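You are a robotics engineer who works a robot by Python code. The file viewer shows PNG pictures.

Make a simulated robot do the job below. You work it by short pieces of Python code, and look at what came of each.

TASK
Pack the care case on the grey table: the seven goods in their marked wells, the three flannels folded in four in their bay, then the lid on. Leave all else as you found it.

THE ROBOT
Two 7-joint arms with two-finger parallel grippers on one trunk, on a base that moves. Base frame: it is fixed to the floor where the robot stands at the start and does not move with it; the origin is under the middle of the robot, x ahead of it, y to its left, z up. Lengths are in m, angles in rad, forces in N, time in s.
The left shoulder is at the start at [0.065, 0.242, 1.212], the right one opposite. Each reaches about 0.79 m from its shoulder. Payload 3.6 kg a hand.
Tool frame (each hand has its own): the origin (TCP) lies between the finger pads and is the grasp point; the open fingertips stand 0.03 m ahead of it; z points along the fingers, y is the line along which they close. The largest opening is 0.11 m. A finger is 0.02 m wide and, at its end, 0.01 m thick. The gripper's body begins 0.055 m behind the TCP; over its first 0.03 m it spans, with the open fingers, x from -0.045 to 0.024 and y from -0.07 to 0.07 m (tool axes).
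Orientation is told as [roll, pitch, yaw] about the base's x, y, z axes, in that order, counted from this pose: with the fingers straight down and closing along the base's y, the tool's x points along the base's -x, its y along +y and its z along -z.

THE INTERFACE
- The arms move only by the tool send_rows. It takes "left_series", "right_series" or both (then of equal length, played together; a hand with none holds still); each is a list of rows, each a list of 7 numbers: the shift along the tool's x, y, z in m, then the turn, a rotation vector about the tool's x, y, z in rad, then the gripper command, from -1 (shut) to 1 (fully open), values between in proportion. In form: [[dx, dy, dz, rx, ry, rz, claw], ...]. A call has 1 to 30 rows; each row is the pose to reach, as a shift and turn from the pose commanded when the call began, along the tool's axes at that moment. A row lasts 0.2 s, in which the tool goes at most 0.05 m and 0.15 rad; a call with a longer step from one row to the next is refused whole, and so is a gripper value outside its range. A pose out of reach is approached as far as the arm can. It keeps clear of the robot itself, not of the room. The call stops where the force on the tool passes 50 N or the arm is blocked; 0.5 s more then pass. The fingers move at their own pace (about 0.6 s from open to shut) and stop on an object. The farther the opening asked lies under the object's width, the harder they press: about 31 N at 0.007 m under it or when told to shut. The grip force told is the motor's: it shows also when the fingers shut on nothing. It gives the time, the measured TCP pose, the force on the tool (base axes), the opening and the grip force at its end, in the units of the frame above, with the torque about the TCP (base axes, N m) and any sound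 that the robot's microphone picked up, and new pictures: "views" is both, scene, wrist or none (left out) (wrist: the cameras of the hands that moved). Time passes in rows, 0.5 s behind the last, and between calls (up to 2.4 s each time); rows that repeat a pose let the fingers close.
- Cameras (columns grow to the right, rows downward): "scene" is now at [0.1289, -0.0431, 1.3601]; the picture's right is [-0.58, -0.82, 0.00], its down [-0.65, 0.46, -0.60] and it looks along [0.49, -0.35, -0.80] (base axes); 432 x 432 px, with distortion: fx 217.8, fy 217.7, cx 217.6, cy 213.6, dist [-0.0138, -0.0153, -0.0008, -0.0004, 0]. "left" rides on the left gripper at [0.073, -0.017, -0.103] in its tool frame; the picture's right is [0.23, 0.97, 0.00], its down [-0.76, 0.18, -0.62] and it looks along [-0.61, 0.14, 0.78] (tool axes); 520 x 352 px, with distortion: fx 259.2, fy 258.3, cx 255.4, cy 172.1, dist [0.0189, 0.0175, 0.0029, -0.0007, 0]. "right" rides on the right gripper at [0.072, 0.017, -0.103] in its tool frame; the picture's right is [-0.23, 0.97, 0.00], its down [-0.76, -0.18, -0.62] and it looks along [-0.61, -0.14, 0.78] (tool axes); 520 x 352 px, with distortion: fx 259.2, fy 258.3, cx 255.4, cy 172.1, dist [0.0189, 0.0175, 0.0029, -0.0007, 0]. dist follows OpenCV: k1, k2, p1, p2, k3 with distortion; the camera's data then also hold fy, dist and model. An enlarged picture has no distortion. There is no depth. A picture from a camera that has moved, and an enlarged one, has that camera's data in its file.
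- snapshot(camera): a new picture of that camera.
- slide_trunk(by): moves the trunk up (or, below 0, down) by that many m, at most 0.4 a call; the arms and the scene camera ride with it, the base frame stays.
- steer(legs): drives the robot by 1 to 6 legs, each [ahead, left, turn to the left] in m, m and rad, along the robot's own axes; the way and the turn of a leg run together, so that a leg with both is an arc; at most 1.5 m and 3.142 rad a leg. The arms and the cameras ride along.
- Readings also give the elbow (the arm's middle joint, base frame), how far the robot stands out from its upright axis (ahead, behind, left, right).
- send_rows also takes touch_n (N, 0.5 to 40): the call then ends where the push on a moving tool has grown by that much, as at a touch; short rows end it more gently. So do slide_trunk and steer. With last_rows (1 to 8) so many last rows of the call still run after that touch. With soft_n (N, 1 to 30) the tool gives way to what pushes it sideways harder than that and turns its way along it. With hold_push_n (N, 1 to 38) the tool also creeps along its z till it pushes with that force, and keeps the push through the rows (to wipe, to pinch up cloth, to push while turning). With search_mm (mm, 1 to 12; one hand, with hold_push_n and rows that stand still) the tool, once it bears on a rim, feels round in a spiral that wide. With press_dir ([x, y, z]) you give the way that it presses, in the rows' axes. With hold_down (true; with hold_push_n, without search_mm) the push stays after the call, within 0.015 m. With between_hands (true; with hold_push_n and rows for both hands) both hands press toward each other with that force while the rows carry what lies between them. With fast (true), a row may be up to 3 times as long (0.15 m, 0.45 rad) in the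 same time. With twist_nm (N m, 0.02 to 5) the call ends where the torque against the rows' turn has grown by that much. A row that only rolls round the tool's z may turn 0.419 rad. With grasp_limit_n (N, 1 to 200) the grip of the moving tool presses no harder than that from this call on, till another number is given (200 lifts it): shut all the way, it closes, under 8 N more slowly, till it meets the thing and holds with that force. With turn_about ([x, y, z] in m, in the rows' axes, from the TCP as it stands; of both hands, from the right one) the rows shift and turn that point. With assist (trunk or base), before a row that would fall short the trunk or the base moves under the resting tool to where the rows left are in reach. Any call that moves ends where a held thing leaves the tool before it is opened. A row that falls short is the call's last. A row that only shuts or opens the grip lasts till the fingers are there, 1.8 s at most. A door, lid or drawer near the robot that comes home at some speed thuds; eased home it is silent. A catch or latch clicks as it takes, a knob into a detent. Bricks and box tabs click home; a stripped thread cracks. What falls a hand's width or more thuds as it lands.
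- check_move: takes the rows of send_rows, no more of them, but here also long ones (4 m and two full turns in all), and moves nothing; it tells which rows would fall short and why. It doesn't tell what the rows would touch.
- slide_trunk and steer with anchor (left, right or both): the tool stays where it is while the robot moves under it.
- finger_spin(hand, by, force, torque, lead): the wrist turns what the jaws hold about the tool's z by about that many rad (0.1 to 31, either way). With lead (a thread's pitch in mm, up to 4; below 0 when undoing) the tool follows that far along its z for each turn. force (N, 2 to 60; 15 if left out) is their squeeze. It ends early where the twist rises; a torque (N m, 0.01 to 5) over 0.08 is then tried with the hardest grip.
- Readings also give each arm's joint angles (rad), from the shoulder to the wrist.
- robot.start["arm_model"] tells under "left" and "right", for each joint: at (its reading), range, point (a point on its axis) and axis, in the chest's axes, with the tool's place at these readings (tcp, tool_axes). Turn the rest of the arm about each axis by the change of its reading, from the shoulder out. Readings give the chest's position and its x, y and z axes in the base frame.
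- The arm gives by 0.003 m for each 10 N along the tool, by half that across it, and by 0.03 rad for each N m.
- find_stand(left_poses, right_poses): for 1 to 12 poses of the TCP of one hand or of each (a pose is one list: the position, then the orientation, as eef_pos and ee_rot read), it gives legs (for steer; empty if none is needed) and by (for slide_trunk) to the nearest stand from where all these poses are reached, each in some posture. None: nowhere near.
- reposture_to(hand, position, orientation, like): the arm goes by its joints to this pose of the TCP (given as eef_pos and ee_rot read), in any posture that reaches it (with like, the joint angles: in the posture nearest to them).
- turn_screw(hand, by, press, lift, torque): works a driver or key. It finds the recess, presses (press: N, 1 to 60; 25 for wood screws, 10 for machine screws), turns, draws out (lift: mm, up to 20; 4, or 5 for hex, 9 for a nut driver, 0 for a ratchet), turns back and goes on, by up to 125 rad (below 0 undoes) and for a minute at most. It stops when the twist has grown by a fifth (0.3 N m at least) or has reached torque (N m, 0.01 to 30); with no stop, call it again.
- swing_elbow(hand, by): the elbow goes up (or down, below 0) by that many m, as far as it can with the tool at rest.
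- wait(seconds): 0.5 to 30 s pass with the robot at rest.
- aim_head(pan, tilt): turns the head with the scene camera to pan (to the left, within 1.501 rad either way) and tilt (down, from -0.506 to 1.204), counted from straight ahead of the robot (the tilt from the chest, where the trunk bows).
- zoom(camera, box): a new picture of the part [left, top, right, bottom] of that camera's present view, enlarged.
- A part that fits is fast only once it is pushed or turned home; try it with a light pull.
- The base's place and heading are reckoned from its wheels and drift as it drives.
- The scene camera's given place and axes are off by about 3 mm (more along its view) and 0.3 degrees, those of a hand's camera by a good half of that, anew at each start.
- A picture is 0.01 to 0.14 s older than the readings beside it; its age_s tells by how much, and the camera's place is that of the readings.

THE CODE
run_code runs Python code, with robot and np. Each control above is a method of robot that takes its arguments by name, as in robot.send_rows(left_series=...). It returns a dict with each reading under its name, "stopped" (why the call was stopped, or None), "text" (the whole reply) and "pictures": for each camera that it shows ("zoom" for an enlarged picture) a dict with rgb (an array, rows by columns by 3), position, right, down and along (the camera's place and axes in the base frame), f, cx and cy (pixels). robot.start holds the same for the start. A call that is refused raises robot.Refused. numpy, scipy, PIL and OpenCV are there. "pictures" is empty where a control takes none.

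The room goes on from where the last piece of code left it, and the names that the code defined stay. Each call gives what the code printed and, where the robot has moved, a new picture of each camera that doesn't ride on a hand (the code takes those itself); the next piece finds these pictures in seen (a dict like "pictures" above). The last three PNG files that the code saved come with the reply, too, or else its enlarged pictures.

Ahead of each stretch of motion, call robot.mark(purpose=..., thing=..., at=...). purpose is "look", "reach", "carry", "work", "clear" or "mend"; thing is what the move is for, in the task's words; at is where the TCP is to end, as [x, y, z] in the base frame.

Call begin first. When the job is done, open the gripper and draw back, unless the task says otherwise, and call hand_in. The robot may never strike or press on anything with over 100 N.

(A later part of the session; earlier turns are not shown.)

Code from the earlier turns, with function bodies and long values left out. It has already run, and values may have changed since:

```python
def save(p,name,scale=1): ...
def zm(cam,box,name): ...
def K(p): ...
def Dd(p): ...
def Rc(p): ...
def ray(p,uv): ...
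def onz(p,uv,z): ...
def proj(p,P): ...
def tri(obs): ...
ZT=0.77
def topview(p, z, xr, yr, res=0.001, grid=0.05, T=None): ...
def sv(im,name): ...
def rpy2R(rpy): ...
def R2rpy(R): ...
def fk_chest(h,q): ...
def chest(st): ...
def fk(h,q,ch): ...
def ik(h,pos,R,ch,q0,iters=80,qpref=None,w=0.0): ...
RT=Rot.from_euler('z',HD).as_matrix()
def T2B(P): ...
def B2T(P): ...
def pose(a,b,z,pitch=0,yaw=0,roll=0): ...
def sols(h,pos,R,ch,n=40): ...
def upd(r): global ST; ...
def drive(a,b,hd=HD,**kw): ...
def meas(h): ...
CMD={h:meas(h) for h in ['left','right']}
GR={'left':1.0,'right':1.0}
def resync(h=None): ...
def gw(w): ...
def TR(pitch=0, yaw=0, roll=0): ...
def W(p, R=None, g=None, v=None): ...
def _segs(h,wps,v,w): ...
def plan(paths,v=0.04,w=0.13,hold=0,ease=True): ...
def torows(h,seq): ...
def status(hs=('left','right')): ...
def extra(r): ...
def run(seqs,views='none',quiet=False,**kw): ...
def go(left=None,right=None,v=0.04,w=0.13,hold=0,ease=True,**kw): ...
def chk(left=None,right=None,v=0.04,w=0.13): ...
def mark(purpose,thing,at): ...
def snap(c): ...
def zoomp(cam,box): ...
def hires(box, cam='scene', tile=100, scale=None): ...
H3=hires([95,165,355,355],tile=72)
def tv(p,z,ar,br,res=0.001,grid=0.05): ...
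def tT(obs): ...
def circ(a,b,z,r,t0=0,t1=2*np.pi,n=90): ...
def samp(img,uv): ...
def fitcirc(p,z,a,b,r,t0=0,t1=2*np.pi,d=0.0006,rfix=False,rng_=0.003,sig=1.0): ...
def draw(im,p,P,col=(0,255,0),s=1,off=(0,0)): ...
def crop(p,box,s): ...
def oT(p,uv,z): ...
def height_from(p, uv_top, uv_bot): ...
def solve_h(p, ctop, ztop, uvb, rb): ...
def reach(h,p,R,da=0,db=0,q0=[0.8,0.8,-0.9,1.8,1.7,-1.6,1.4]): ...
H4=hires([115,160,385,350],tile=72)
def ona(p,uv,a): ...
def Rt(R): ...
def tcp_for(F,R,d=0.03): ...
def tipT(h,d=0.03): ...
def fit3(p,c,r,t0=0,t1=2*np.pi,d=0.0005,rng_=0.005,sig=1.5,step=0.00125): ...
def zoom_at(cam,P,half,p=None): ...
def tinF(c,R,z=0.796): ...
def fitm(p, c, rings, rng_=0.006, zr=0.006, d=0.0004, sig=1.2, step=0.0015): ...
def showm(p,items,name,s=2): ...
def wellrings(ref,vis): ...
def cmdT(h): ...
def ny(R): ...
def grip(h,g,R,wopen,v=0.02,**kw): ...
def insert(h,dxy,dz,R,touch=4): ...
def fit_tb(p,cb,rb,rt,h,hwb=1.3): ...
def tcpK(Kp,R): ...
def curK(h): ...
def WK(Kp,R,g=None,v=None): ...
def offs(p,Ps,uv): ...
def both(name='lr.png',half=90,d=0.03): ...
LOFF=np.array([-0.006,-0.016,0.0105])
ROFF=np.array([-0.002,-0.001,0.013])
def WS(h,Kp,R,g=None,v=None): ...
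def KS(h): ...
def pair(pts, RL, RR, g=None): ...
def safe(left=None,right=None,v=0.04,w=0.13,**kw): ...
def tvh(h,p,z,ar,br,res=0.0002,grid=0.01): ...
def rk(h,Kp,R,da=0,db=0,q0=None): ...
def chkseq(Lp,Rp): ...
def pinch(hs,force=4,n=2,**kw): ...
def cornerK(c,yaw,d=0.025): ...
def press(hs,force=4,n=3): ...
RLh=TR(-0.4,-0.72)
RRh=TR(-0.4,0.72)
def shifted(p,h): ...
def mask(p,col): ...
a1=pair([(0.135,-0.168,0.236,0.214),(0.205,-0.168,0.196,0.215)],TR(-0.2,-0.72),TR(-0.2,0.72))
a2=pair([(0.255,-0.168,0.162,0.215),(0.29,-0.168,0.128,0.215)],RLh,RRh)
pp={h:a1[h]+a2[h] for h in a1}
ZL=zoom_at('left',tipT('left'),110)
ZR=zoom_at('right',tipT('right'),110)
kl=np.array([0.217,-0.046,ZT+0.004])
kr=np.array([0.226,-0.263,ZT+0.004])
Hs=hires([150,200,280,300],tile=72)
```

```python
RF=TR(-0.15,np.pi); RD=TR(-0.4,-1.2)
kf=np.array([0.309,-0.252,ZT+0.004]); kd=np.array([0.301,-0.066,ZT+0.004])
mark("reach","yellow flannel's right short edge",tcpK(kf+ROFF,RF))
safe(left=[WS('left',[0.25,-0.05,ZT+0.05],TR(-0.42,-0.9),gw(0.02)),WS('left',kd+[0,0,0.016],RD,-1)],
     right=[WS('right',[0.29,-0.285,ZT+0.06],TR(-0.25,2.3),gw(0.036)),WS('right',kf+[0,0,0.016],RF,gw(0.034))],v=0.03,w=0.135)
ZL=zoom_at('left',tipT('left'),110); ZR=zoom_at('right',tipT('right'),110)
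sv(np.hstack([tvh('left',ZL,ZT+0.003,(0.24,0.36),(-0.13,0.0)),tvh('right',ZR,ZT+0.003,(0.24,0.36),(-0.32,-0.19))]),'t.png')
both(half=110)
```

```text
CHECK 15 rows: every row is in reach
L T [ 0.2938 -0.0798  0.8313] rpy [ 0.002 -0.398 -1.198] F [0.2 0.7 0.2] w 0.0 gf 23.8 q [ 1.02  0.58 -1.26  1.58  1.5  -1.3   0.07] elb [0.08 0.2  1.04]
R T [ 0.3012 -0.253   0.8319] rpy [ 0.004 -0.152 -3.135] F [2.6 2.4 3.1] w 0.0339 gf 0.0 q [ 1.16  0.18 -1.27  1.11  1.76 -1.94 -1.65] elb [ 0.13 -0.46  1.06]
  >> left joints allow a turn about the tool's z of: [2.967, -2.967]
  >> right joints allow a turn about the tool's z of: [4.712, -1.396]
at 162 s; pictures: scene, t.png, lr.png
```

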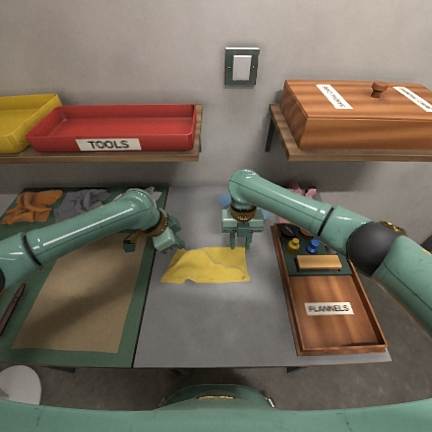

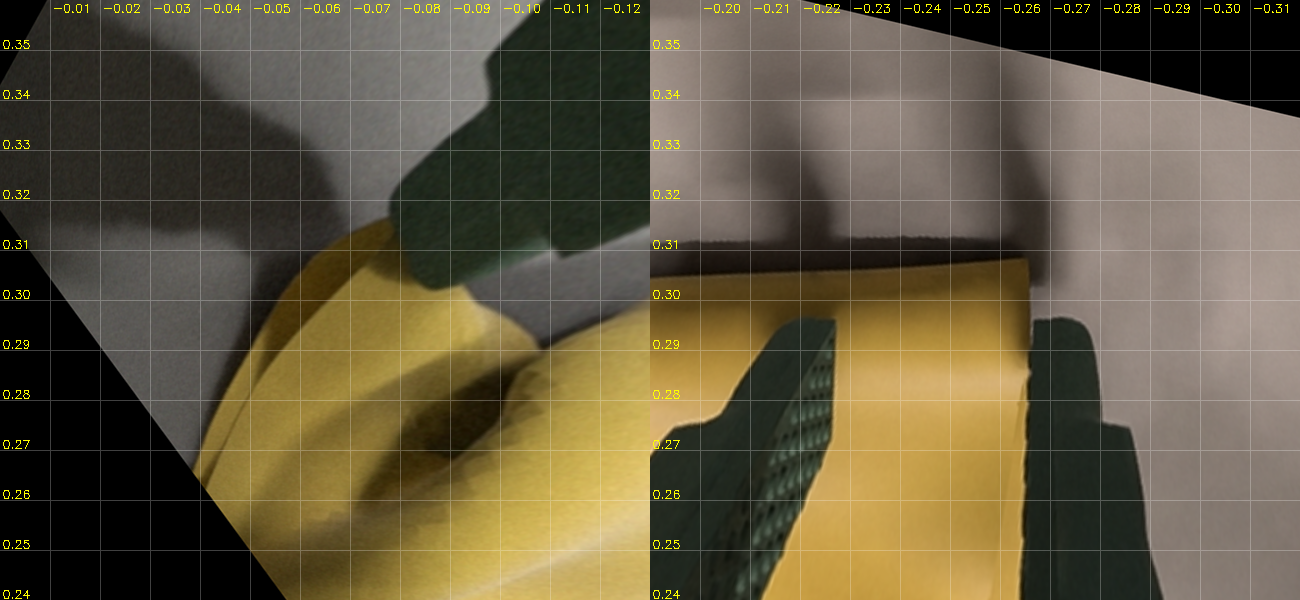

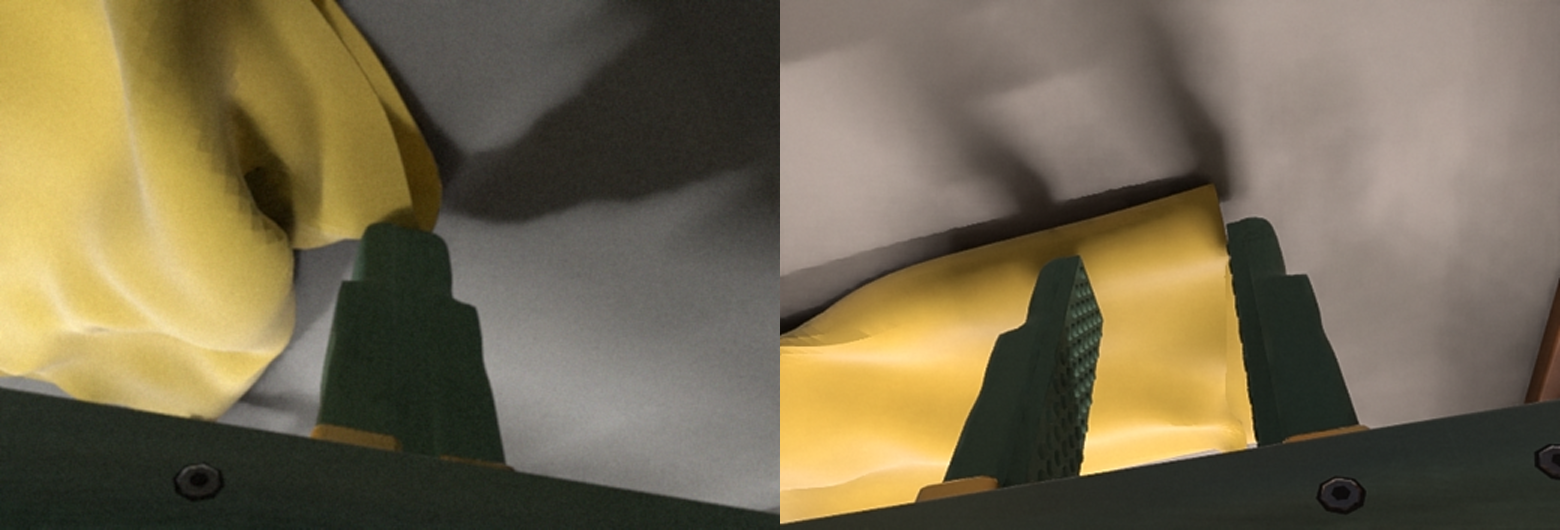

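```python
def edge_pinch(hs,inward,w0,force=5,steps=3):
    # the inner finger stays, the outer one gathers the edge; inward: unit vector (table frame)
    u=RT@np.array(inward,float); seqs={}
    for h in hs:
        p,R=CMD[h]; ws=list(np.linspace(w0,0.013,steps+1)[1:])+[0.003]
        s=[(p,R,GR[h])]*3; g=[GR[h]]+[gw(w) for w in ws[:-1]]+[-1.0,-1.0]
        sh=[(w0-w)/2 for w in ws]; sh+=[sh[-1]]*2
        seqs[h]=s+[(p+u*d,R,gg) for d,gg in zip(sh,g)]
    d=np.mean([CMD[h][1].T@np.array([0,0,-1.0]) for h in hs],axis=0); d/=np.linalg.norm(d)
    r=run(seqs,hold_push_n=force,press_dir=[float(x) for x in d])
    for h in hs: print(h,'K',KS(h)-[0,0,ZT])
    return r
kf=np.array([0.304,-0.248,ZT+0.003]); kd=np.array([0.293,-0.064,ZT+0.004])
mark("work","yellow flannel's fold end (pinch)",tcpK(kf+ROFF,RF))
go(left=[WS('left',kd+[0,0,0.006],RD)],right=[WS('right',kf,RF)],v=0.01,quiet=True)
r=edge_pinch(['right'],[0,1,0],0.034)
both(half=110)
Hs=hires([150,200,280,300],tile=72); save(Hs,'z1.png',1.5)
```

```text
>> left joints allow a turn about the tool's z of: [2.967, -2.967]
  >> right joints allow a turn about the tool's z of: [4.712, -1.222]
R T [ 0.2964 -0.2338  0.8155] rpy [ 0.003 -0.148 -3.138] F [2.5 1.9 4.5] w 0.0019 gf 31.3 q [ 1.14  0.12 -1.28  1.05  1.71 -1.9  -1.66] elb [ 0.12 -0.44  1.05]
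  >> right joints allow a turn about the tool's z of: [4.712, -1.222]
right K [ 0.3039 -0.2329  0.0014]
at 165 s; pictures: scene, lr.png, z1.png
```

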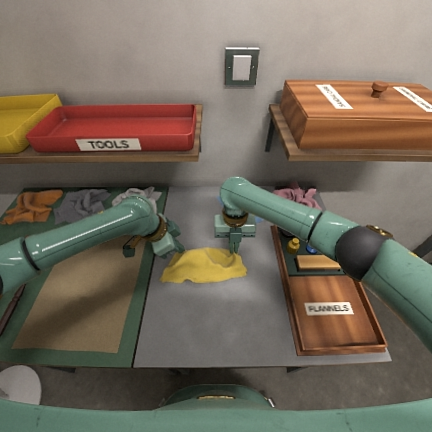

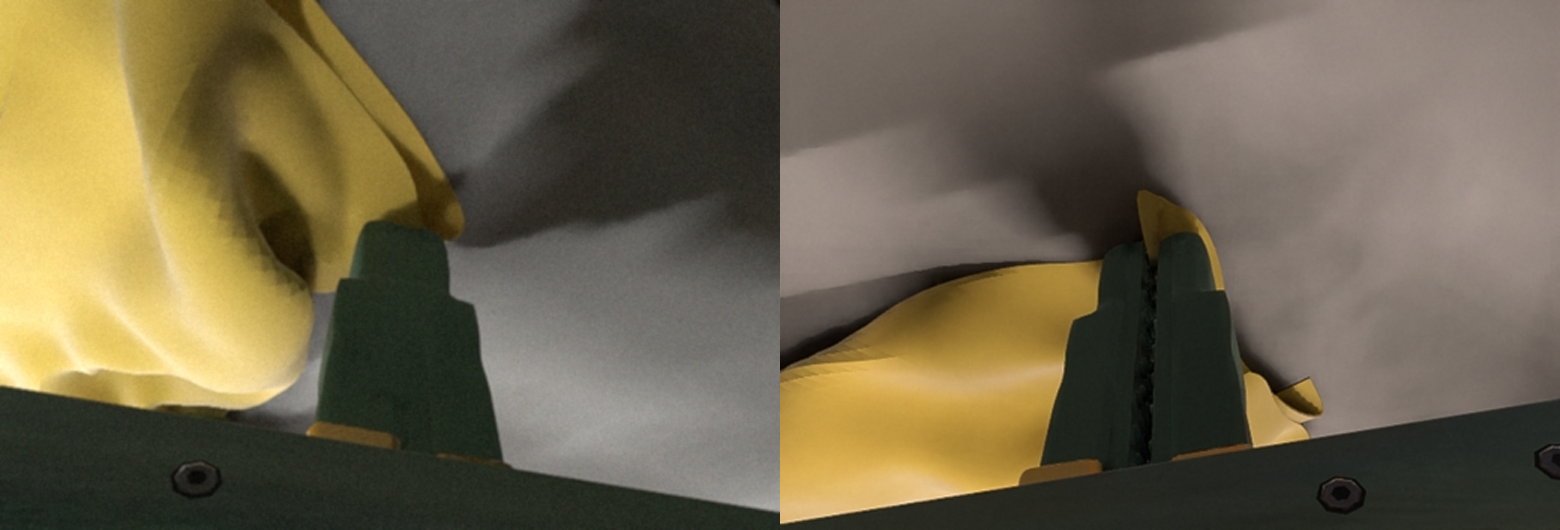

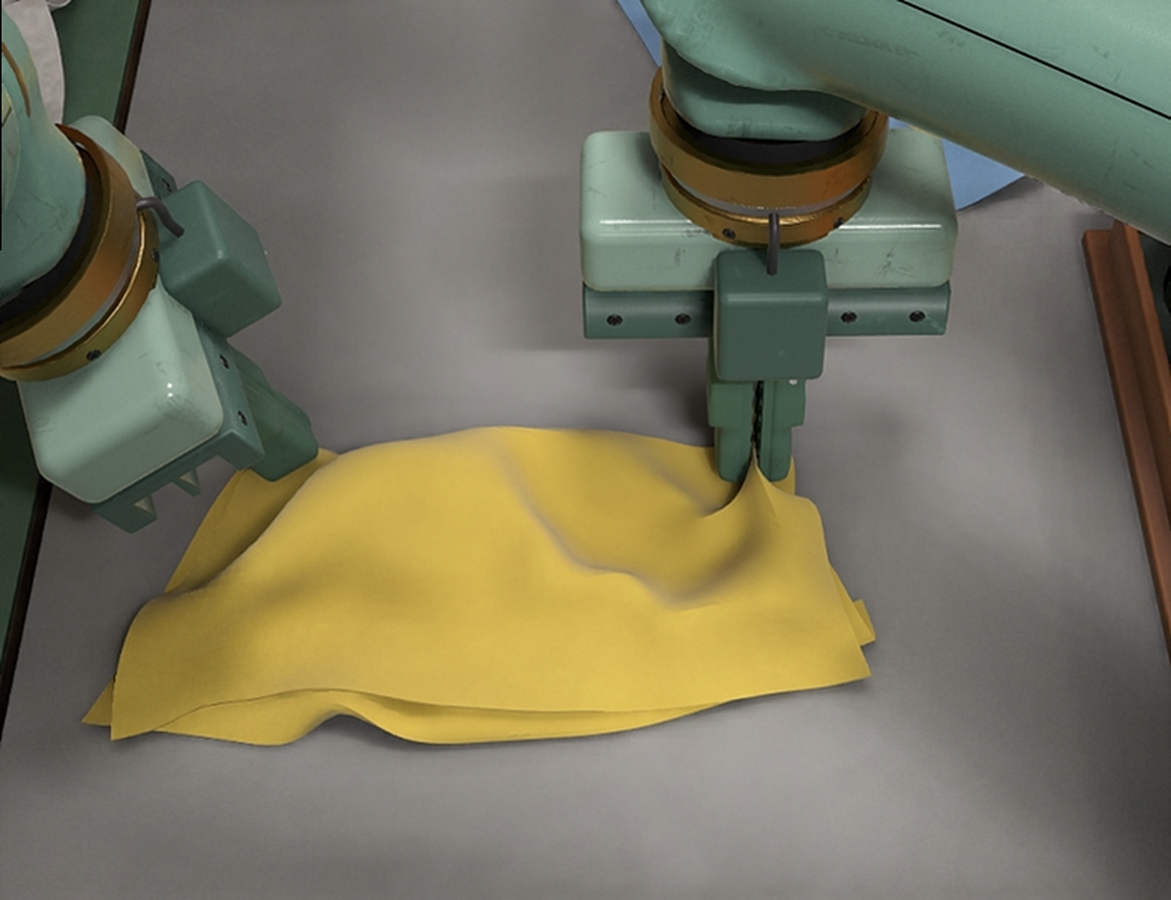

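```python
mark("work","yellow flannel (smooth the pleat)",tcpK(kd+LOFF+[0.006,0.04,-0.003],RD))
go(left=[WS('left',kd-[0,0,0.002],RD)],v=0.01,quiet=True)
p,R=CMD['left']; u=RT@np.array([0.008,0.042,0])
seq=[(p,R,-1.0)]*2+[(p+u*s,R,-1.0) for s in (0.15,0.4,0.65,0.85,1.0)]
r=run({'left':seq},hold_push_n=3,press_dir=[float(x) for x in R.T@np.array([0,0,-1.0])])
RN=TR(-0.3,0.0)
mark("reach","yellow flannel's open corners",tcpK([0.22,-0.26,0.78],RN))
k=KS('left')
safe(left=[WS('left',k+[-0.003,0,0.03],RD,v=0.025),WS('left',[0.17,-0.06,ZT+0.07],TR(-0.38,-0.7),gw(0.034))],v=0.035)
Hs=hires([150,200,280,300],tile=72); save(Hs,'z1.png',1.5)
sv(tv(Hs,ZT+0.003,(0.18,0.41),(-0.32,0.02),0.0003,0.02),'t2.png')
both(half=110)
```

```text
>> left joints allow a turn about the tool's z of: [2.967, -2.967]
L T [ 0.2935 -0.0354  0.8128] rpy [ 0.002 -0.4   -1.198] F [-0.2  0.6  1.6] w 0.0 gf 24.8 q [ 0.98  0.67 -1.23  1.56  1.52 -1.24 -0.07] elb [0.06 0.23 1.04]
  >> left joints allow a turn about the tool's z of: [2.793, -2.967]
CHECK 7 rows: every row is in reach
L T [ 0.163  -0.0751  0.881 ] rpy [ 0.007 -0.377 -0.704] F [0.5 0.6 0. ] w 0.0339 gf 0.1 q [ 0.94  0.76 -1.33  2.26  1.22 -1.66  1.22] elb [0.04 0.25 1.05]
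  >> left joints allow a turn about the tool's z of: [4.887, -2.443]
at 170 s; pictures: scene, z1.png, t2.png, lr.png
```

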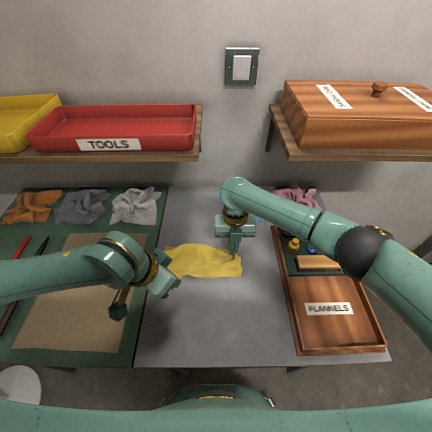

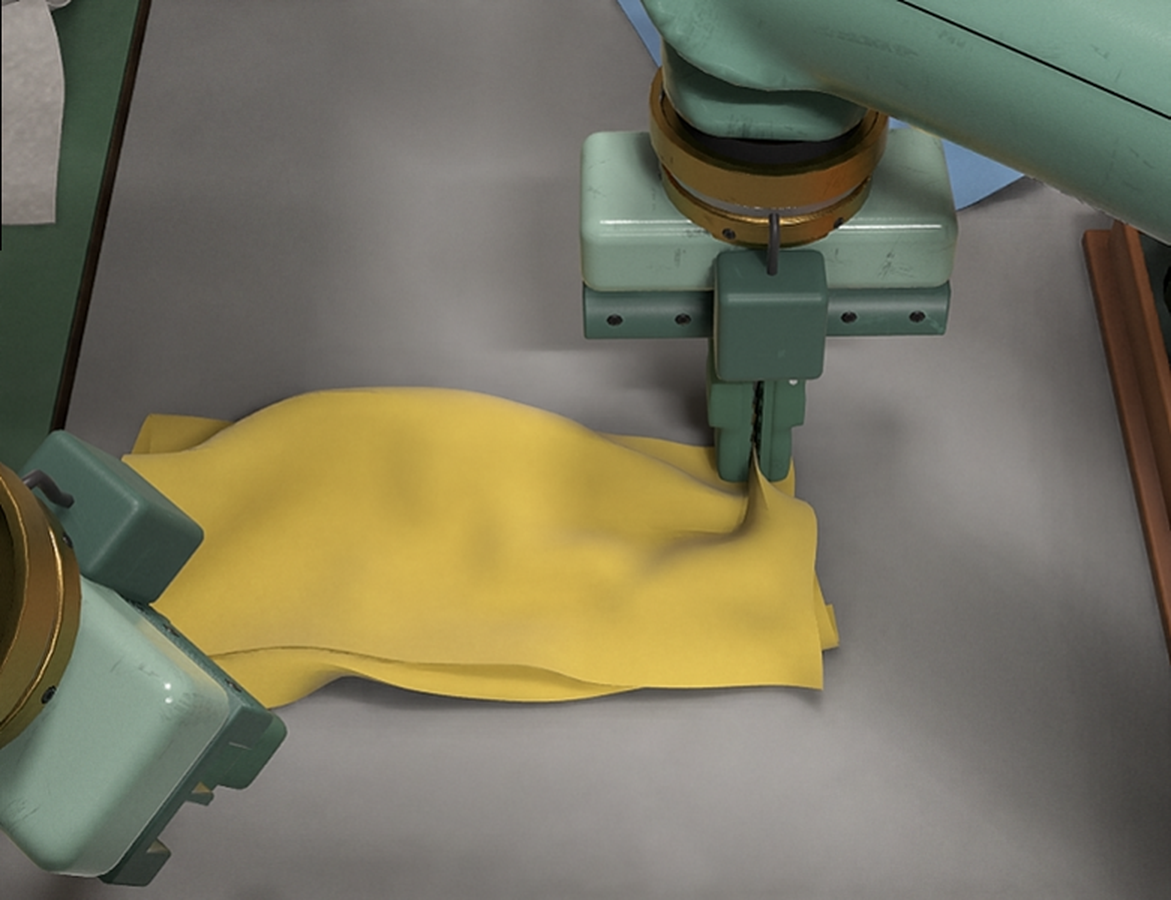

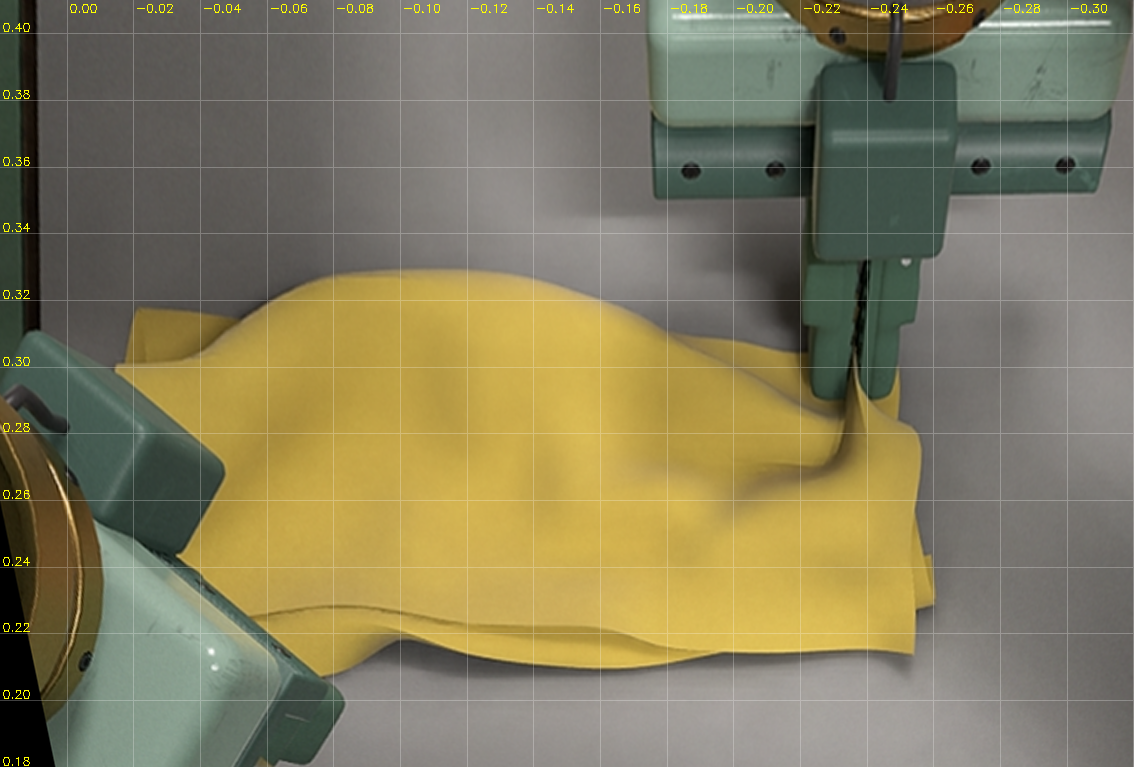

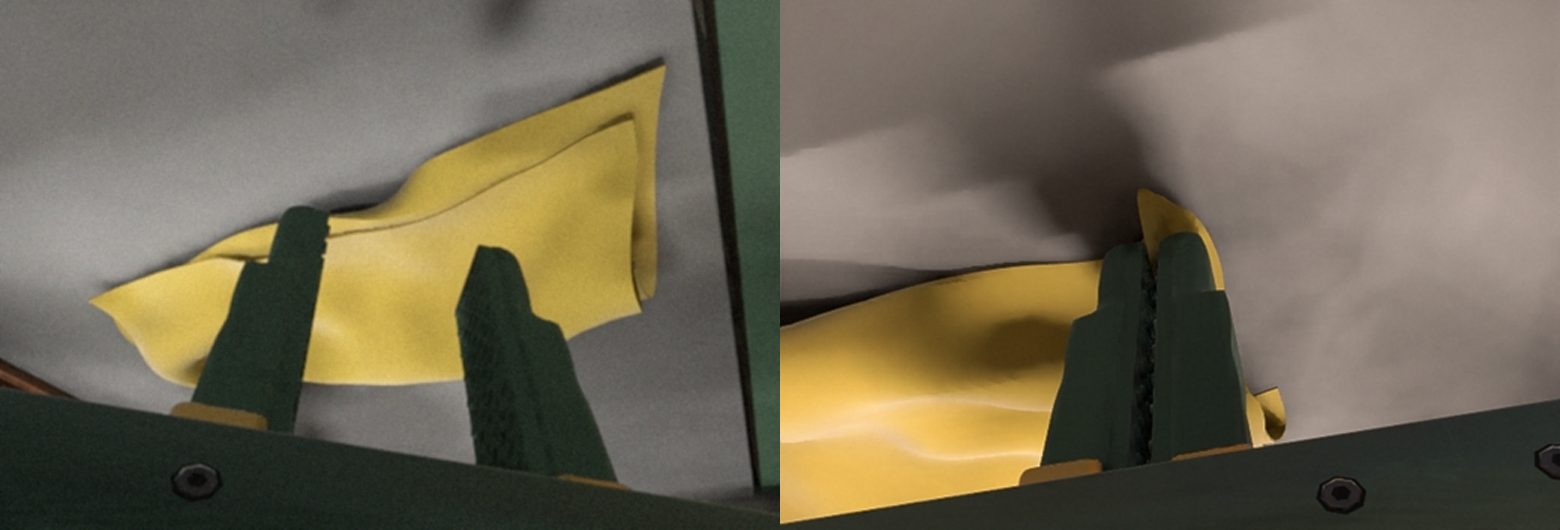

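```python
RN=TR(-0.52,0.0)
kn=np.array([0.234,-0.237,ZT+0.003])
mark("reach","yellow flannel's open corners",tcpK(kn+LOFF,RN))
safe(left=[WS('left',[0.19,-0.18,ZT+0.05],TR(-0.48,-0.2),gw(0.036)),WS('left',kn+[-0.003,0,0.018],RN,gw(0.036))],v=0.035)
ZL=zoom_at('left',tipT('left'),90); save(ZL,'z1.png',2)
sv(tvh('left',ZL,ZT+0.002,(0.19,0.31),(-0.30,-0.18)),'t.png')
print(B2T(ZL['position'])-LOFF,KS('left'))
```

```text
CHECK 8 rows: every row is in reach
L T [ 0.2183 -0.2534  0.8308] rpy [ 0.011 -0.522 -0.006] F [-0.1 -0.1  0. ] w 0.0339 gf 0.0 q [ 0.87  0.01 -1.41  1.58  0.88 -1.98  2.06] elb [0.07 0.03 0.98]
  >> left joints allow a turn about the tool's z of: [5.585, -1.396]
[ 0.1118 -0.2545  0.8727] [ 0.2306 -0.2372  0.7893]
at 172 s; pictures: scene, z1.png, t.png
```

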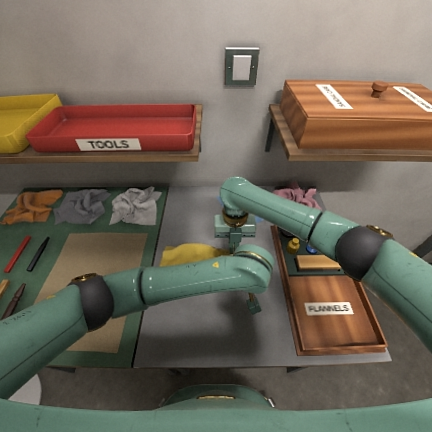

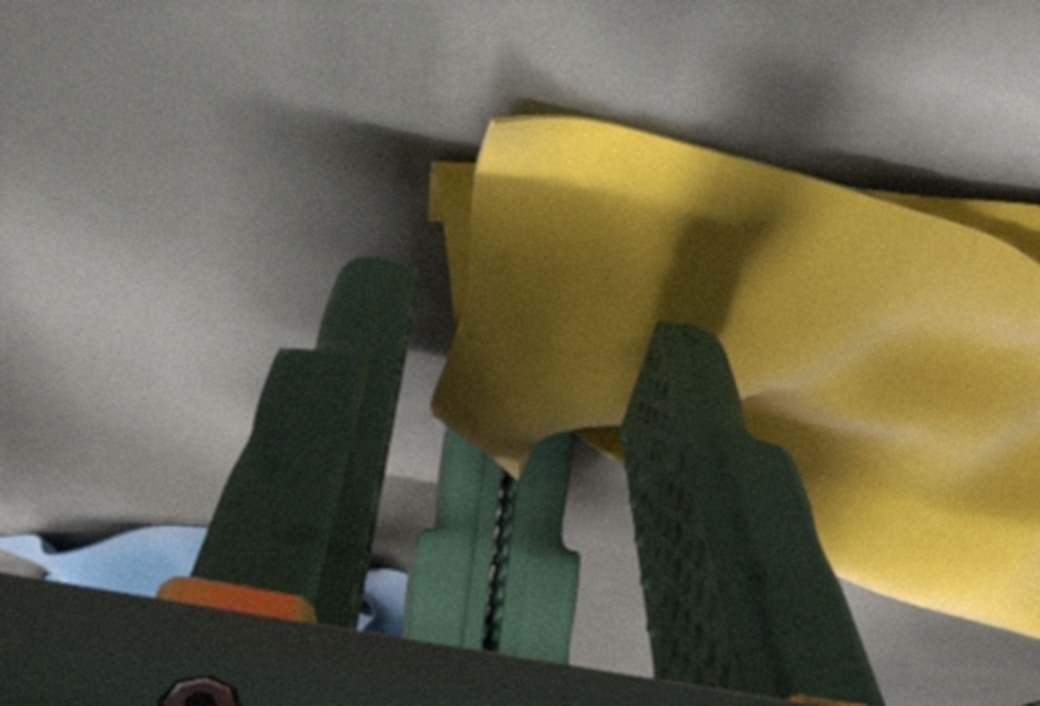

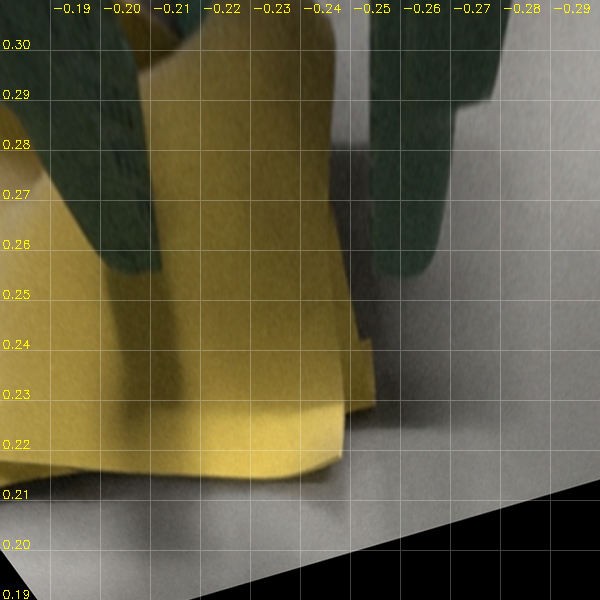

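```python
kn=np.array([0.2345,-0.2318,ZT+0.002])
mark("work","yellow flannel's open corners (pinch)",tcpK(kn+LOFF,RN))
go(left=[WS('left',kn,RN)],v=0.01,quiet=True)
r=edge_pinch(['left'],[0,1,0],0.034)
both(half=90)
```

```text
>> left joints allow a turn about the tool's z of: [5.585, -1.396]
L T [ 0.2224 -0.2333  0.8144] rpy [ 0.003 -0.527 -0.007] F [ 0.2 -1.3  5.4] w 0.0086 gf 15.5 q [ 0.86  0.07 -1.42  1.6   0.83 -1.9   2.02] elb [0.07 0.05 0.98]
  >> left joints allow a turn about the tool's z of: [5.585, -1.571]
left K [ 0.2349 -0.2173  0.0029]
at 175 s; pictures: scene, lr.png
```

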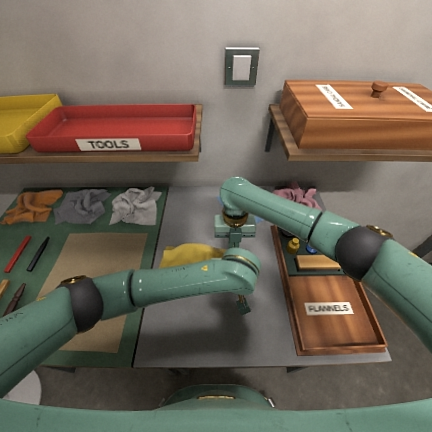

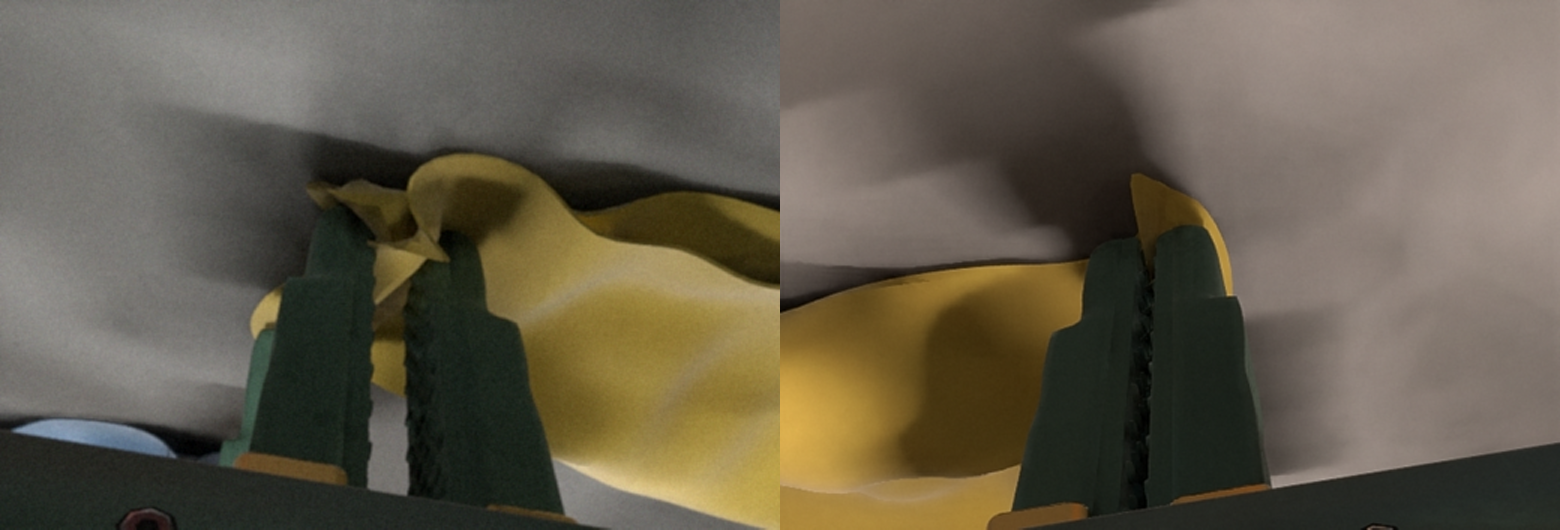

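```python
def pairH(c,hd,sep,pl=-0.45,pr=-0.2,v=None):
    # hands on the strip's short edge; hd: way the strip extends from the hands; sep: between the K points
    n=np.array([-np.sin(hd),np.cos(hd),0]); c=np.array([c[0],c[1],ZT+c[2]])
    return WS('left',c+n*sep/2,TR(pl,hd-np.pi/2),None,v),WS('right',c-n*sep/2,TR(pr,hd+np.pi/2),None,v)
def gp(lst,fn=None,**kw): return (fn or safe)(left=[x[0] for x in lst],right=[x[1] for x in lst],**kw)
mark("carry","yellow flannel (lift the strip by its short edge)",tcpK([0.27,-0.21,0.88],RF))
gp([pairH((0.262,-0.222,0.025),np.pi/2,0.078,-0.52,-0.15),pairH((0.22,-0.19,0.10),np.pi/2-0.25,0.086,-0.48,-0.2)],v=0.02)
both(half=170)
Hs=hires([140,200,290,330],tile=100); save(Hs,'z1.png',1.5)
```

```text
CHECK 8 rows: every row is in reach
L T [ 0.1712 -0.1929  0.9101] rpy [-0.    -0.487 -0.245] F [11.2 -1.7  0. ] w 0.0077 gf 13.2 q [ 0.86  0.24 -1.28  2.1   1.19 -2.29  2.02] elb [0.07 0.1  0.98]
R T [ 0.2524 -0.1998  0.9122] rpy [-0.007 -0.213  2.898] F [-8.3  4.   2.7] w 0.0019 gf 31.4 q [ 1.28  0.19 -1.32  1.38  2.04 -2.06 -1.06] elb [ 0.14 -0.46  1.09]
  >> left joints allow a turn about the tool's z of: [5.411, -1.571]
  >> right joints allow a turn about the tool's z of: [4.712, -2.269]
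at 178 s; pictures: scene, lr.png, z1.png
```

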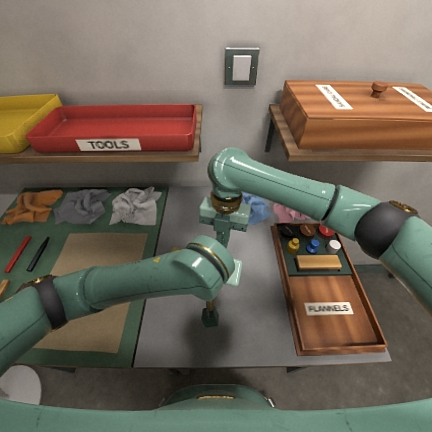

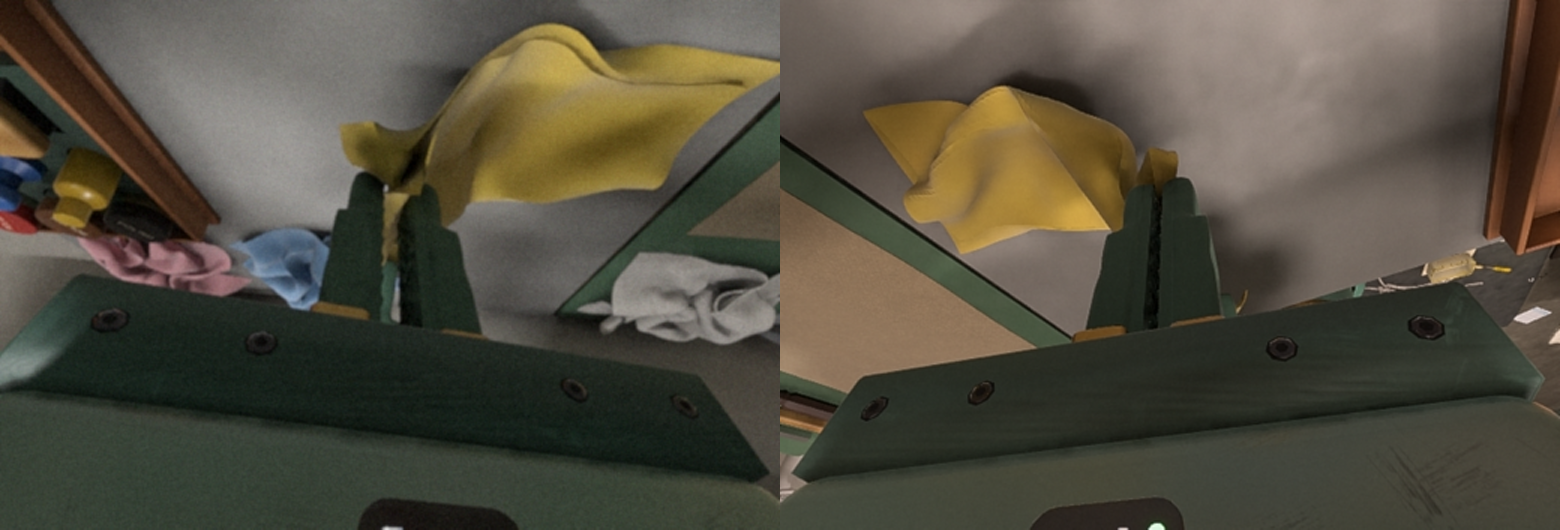

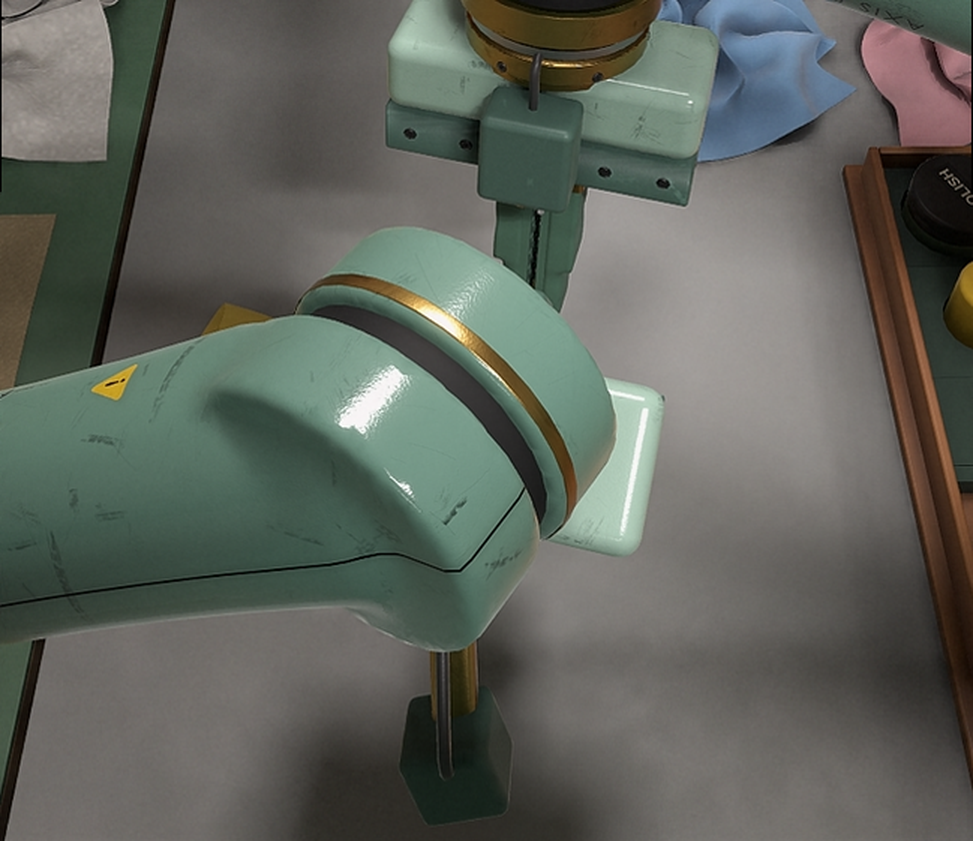

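```python
mark("carry","yellow flannel (to the bay)",tcpK([0.12,-0.34,1.06],TR(-0.25,np.pi/2)))
gp([pairH((0.19,-0.17,0.17),1.0,0.078,-0.45,-0.22),pairH((0.15,-0.20,0.245),0.5,0.078,-0.42,-0.25),pairH((0.12,-0.30,0.275),0.0,0.078,-0.4,-0.28)],v=0.025,w=0.11)
both(half=170)
Z=zoomp('scene',[170,200,360,390]); save(Z,'z1.png',2)
```

```text
CHECK 14 rows: every row is in reach
L T [ 0.1164 -0.2748  1.0858] rpy [-0.01  -0.396 -1.568] F [0.3 0.8 0. ] w 0.0048 gf 3.0 q [ 1.23 -0.02 -1.    2.01  2.13 -2.38  1.08] elb [0.14 0.03 1.08]
R T [ 0.1176 -0.3387  1.0884] rpy [-0.002 -0.283  1.571] F [1.8 1.6 1.6] w 0.0019 gf 31.0 q [ 1.73  0.97 -1.35  2.4   2.33 -1.74  0.41] elb [ 0.05 -0.67  1.22]
  >> left joints allow a turn about the tool's z of: [4.363, -2.269]
  >> right joints allow a turn about the tool's z of: [3.316, -4.189]
at 182 s; pictures: scene, lr.png, z1.png
```

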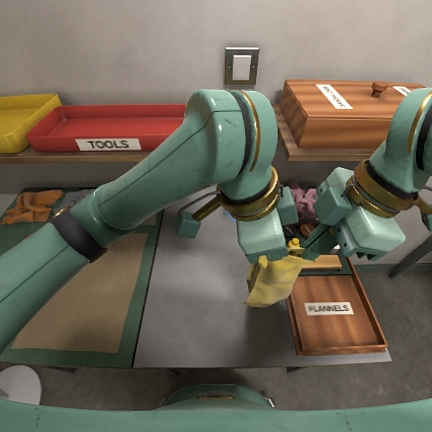

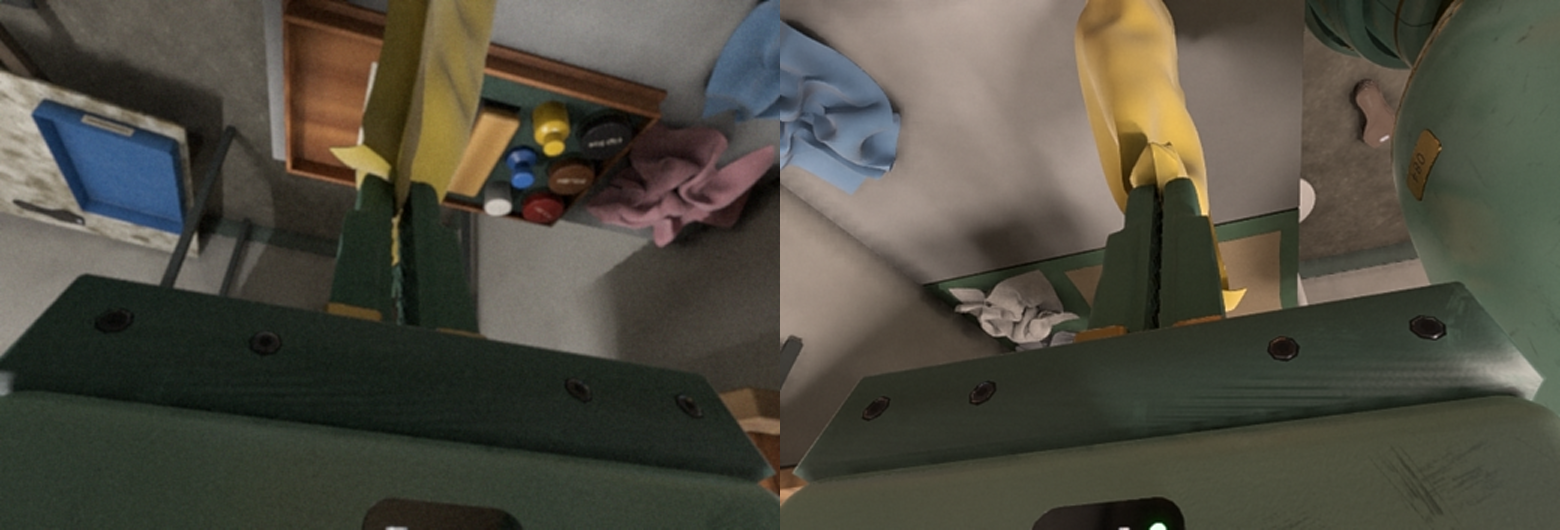

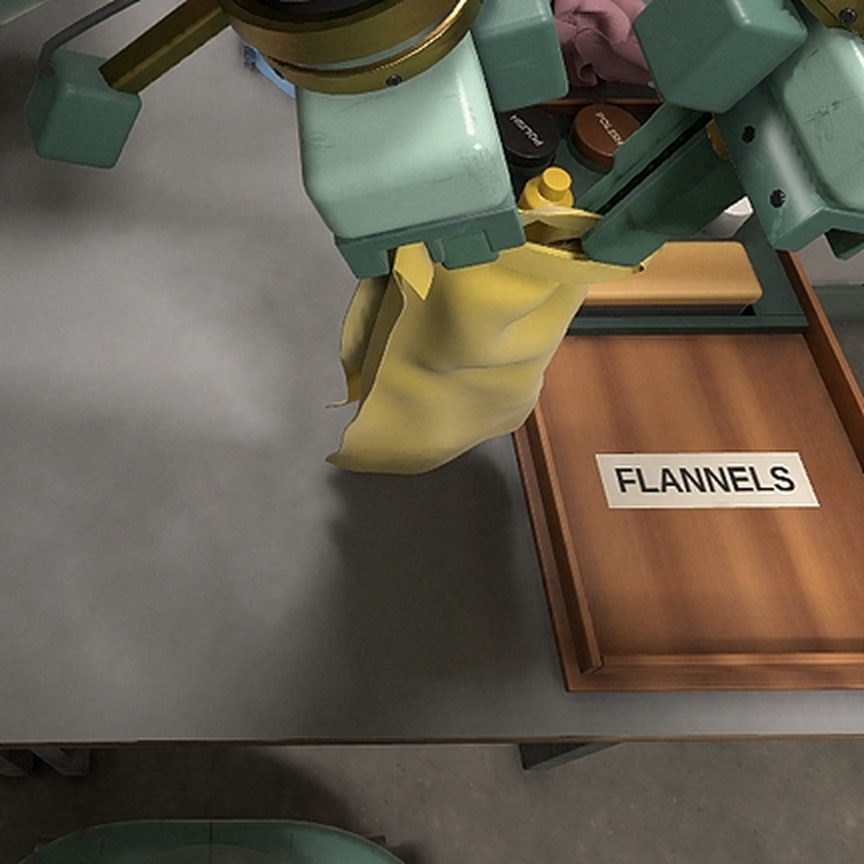

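```python
for a0,pl,pr in [(0.0,-0.3,-0.55),(0.01,-0.2,-0.55),(0.025,-0.3,-0.5)]:
    lst=[pairH((0.07,-0.42,0.285),0,0.078,pl,-0.45),pairH((a0,-0.474,0.28),0,0.078,pl,pr),pairH((a0,-0.474,0.25),0,0.078,pl,pr),pairH((0.09,-0.474,0.2),0,0.078,pl,pr),pairH((0.175,-0.474,0.13),0,0.078,-0.4,-0.35),pairH((0.08,-0.474,0.02),0,0.078,-0.4,-0.3)]
    print(a0,pl,pr); chk(left=[x[0] for x in lst],right=[x[1] for x in lst])
print(oT(Z,[(329/2,461/2),(515/2,430/2),(327/2,406/2)],0.80))
print(oT(H4,[(1038,698),(1410,694),(1140,1126),(1596,1120)],0.778), oT(H3,[(1028,1003),(1508,997)],0.804))
```

```text
0.0 -0.3 -0.55
CHECK 17 rows: left hand would fall short: row 6, 7, 8, 9, 10, 11 (row 6: joint 2 at its end (1 is at the shoulder); short by 0.028 m and 0.0 rad; another posture of the arm reaches the last pose; with assist the robot looks for a place from which the rows are in reach)
0.01 -0.2 -0.55
CHECK 16 rows: left hand would fall short: row 5, 6, 7, 8, 9, 10, 11 (row 5: joint 2 at its end (1 is at the shoulder); short by 0.025 m and 0.0 rad; another posture of the arm reaches the last pose; with assist the robot looks for a place from which the rows are in reach)
0.025 -0.3 -0.5
CHECK 16 rows: left hand would fall short: row 6, 7, 8, 9, 10 (row 6: joint 2 at its end (1 is at the shoulder); short by 0.029 m and 0.0 rad; another posture of the arm reaches the last pose; with assist the robot looks for a place from which the rows are in reach)
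[[ 0.1252 -0.2522  0.8   ]
 [ 0.143  -0.3628  0.8   ]
 [ 0.1571 -0.2535  0.8   ]]
[[ 0.2107 -0.3903  0.778 ]
 [ 0.2131 -0.5717  0.778 ]
 [ 0.0325 -0.3916  0.778 ]
 [ 0.0348 -0.5721  0.778 ]] [[ 0.0284 -0.3798  0.804 ]
 [ 0.0305 -0.5681  0.804 ]]
at 183 s; pictures: scene
```

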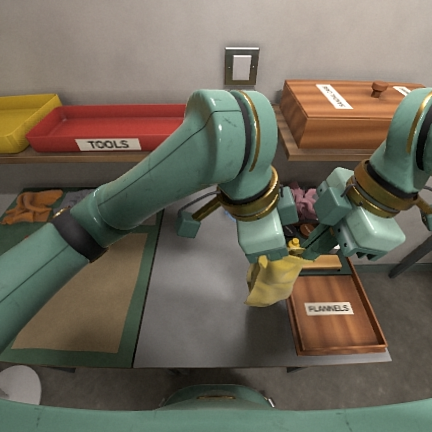

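```python
for a0,pl,pr in [(0.0,-0.7,-0.55),(0.015,-0.65,-0.55),(0.03,-0.6,-0.5)]:
    lst=[pairH((0.07,-0.42,0.285),0,0.078,pl,-0.45),pairH((a0,-0.478,0.28),0,0.078,pl,pr),pairH((a0,-0.478,0.25),0,0.078,pl,pr),pairH((0.09,-0.478,0.2),0,0.078,pl,pr),pairH((0.175,-0.478,0.13),0,0.078,pl,-0.35),pairH((0.08,-0.478,0.02),0,0.078,-0.55,-0.3)]
    print(a0,pl,pr); chk(left=[x[0] for x in lst],right=[x[1] for x in lst])
```

```text
0.0 -0.7 -0.55
CHECK 17 rows: every row is in reach
0.015 -0.65 -0.55
CHECK 16 rows: every row is in reach
0.03 -0.6 -0.5
CHECK 16 rows: every row is in reach
at 183 s; pictures: scene
```

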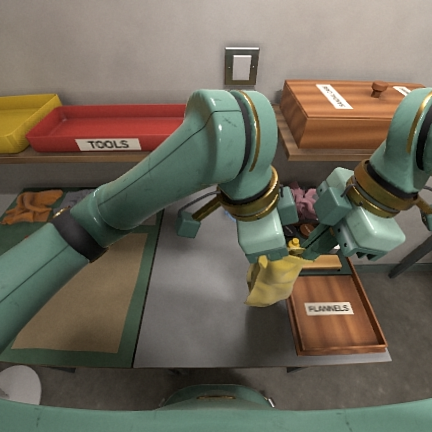

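```python
SEP=0.073
mark("carry","yellow flannel (to the bay)",tcpK([0.0,-0.51,1.04],TR(-0.5,np.pi/2)))
gp([pairH((0.065,-0.42,0.288),0,SEP,-0.62,-0.42),pairH((0.005,-0.472,0.282),0,SEP,-0.7,-0.55),pairH((0.0,-0.472,0.262),0,SEP,-0.7,-0.55,v=0.012)],v=0.025,w=0.1)
both(half=170)
Z=zoomp('scene',[250,220,432,402]); save(Z,'z1.png',2)
```

```text
CHECK 12 rows: right hand would fall short: row 8, 12 (row 8: joint 4 at its end (1 is at the shoulder); short by 0.012 m and 0.017 rad; the last pose is in reach with the trunk moved by 0.05 m; with assist the robot looks for a place from which the rows are in reach)
Traceback (most recent call last):
  File "code80", line 4, in <module>
    gp([pairH((0.065,-0.42,0.288),0,SEP,-0.62,-0.42),pairH((0.005,-0.472,0.282),0,SEP,-0.7,-0.55),pairH((0.0,-0.472,0.262),0,SEP,-0.7,-0.55,v=0.012)],v=0.025,w=0.1)
    ~~^^^^^^^^^^^^^^^^^^^^^^^^^^^^^^^^^^^^^^^^^^^^^^^^^^^^^^^^^^^^^^^^^^^^^^^^^^^^^^^^^^^^^^^^^^^^^^^^^^^^^^^^^^^^^^^^^^^^^^^^^^^^^^^^^^^^^^^^^^^^^^^^^^^^^^^^^^^^^^
  File "code76", line 6, in gp
    def gp(lst,fn=None,**kw): return (fn or safe)(left=[x[0] for x in lst],right=[x[1] for x in lst],**kw)
                                     ~~~~~~~~~~~~^^^^^^^^^^^^^^^^^^^^^^^^^^^^^^^^^^^^^^^^^^^^^^^^^^^^^^^^^
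  File "code53", line 4, in safe
    if 'fall short' in r['text']: raise RuntimeError('not in reach')
                                  ^^^^^^^^^^^^^^^^^^^^^^^^^^^^^^^^^^
RuntimeError: not in reach
at 183 s; pictures: scene
```

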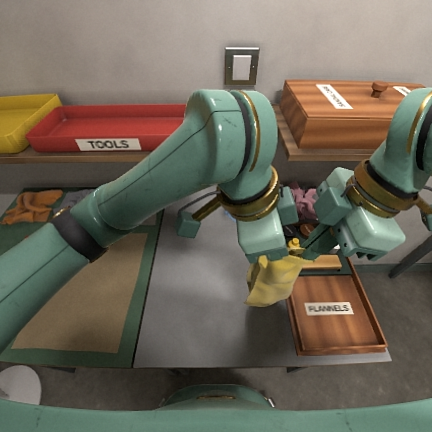

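```python
mark("carry","yellow flannel (to the bay)",tcpK([0.0,-0.51,1.04],TR(-0.5,np.pi/2)))
gp([pairH((0.105,-0.40,0.288),0,SEP,-0.58,-0.45),pairH((0.06,-0.468,0.286),0,SEP,-0.7,-0.6),pairH((0.008,-0.474,0.28),0,SEP,-0.7,-0.62),pairH((0.003,-0.474,0.262),0,SEP,-0.7,-0.62,v=0.012)],v=0.025,w=0.1)
both(half=170)
Z=zoomp('scene',[250,220,432,402]); save(Z,'z1.png',2)
```

```text
CHECK 13 rows: every row is in reach
L T [-0.0005 -0.4423  1.0709] rpy [-0.011 -0.7   -1.559] F [ 0.3 -0.4  0.4] w 0.0048 gf 3.7 q [ 1.23 -0.37 -1.34  1.87  1.43 -1.74  1.01] elb [ 0.11 -0.08  1.09]
R T [ 0.0002 -0.5213  1.0729] rpy [ 0.005 -0.626  1.567] F [2.4 1.4 0.5] w 0.0019 gf 31.1 q [ 1.59  2.1  -1.43  2.48  2.72 -1.61 -0.78] elb [-0.28 -0.71  1.23]
  >> left joints allow a turn about the tool's z of: [4.014, 0.0]
  >> right joints allow a turn about the tool's z of: [4.363, -2.618]
at 188 s; pictures: scene, lr.png, z1.png
```

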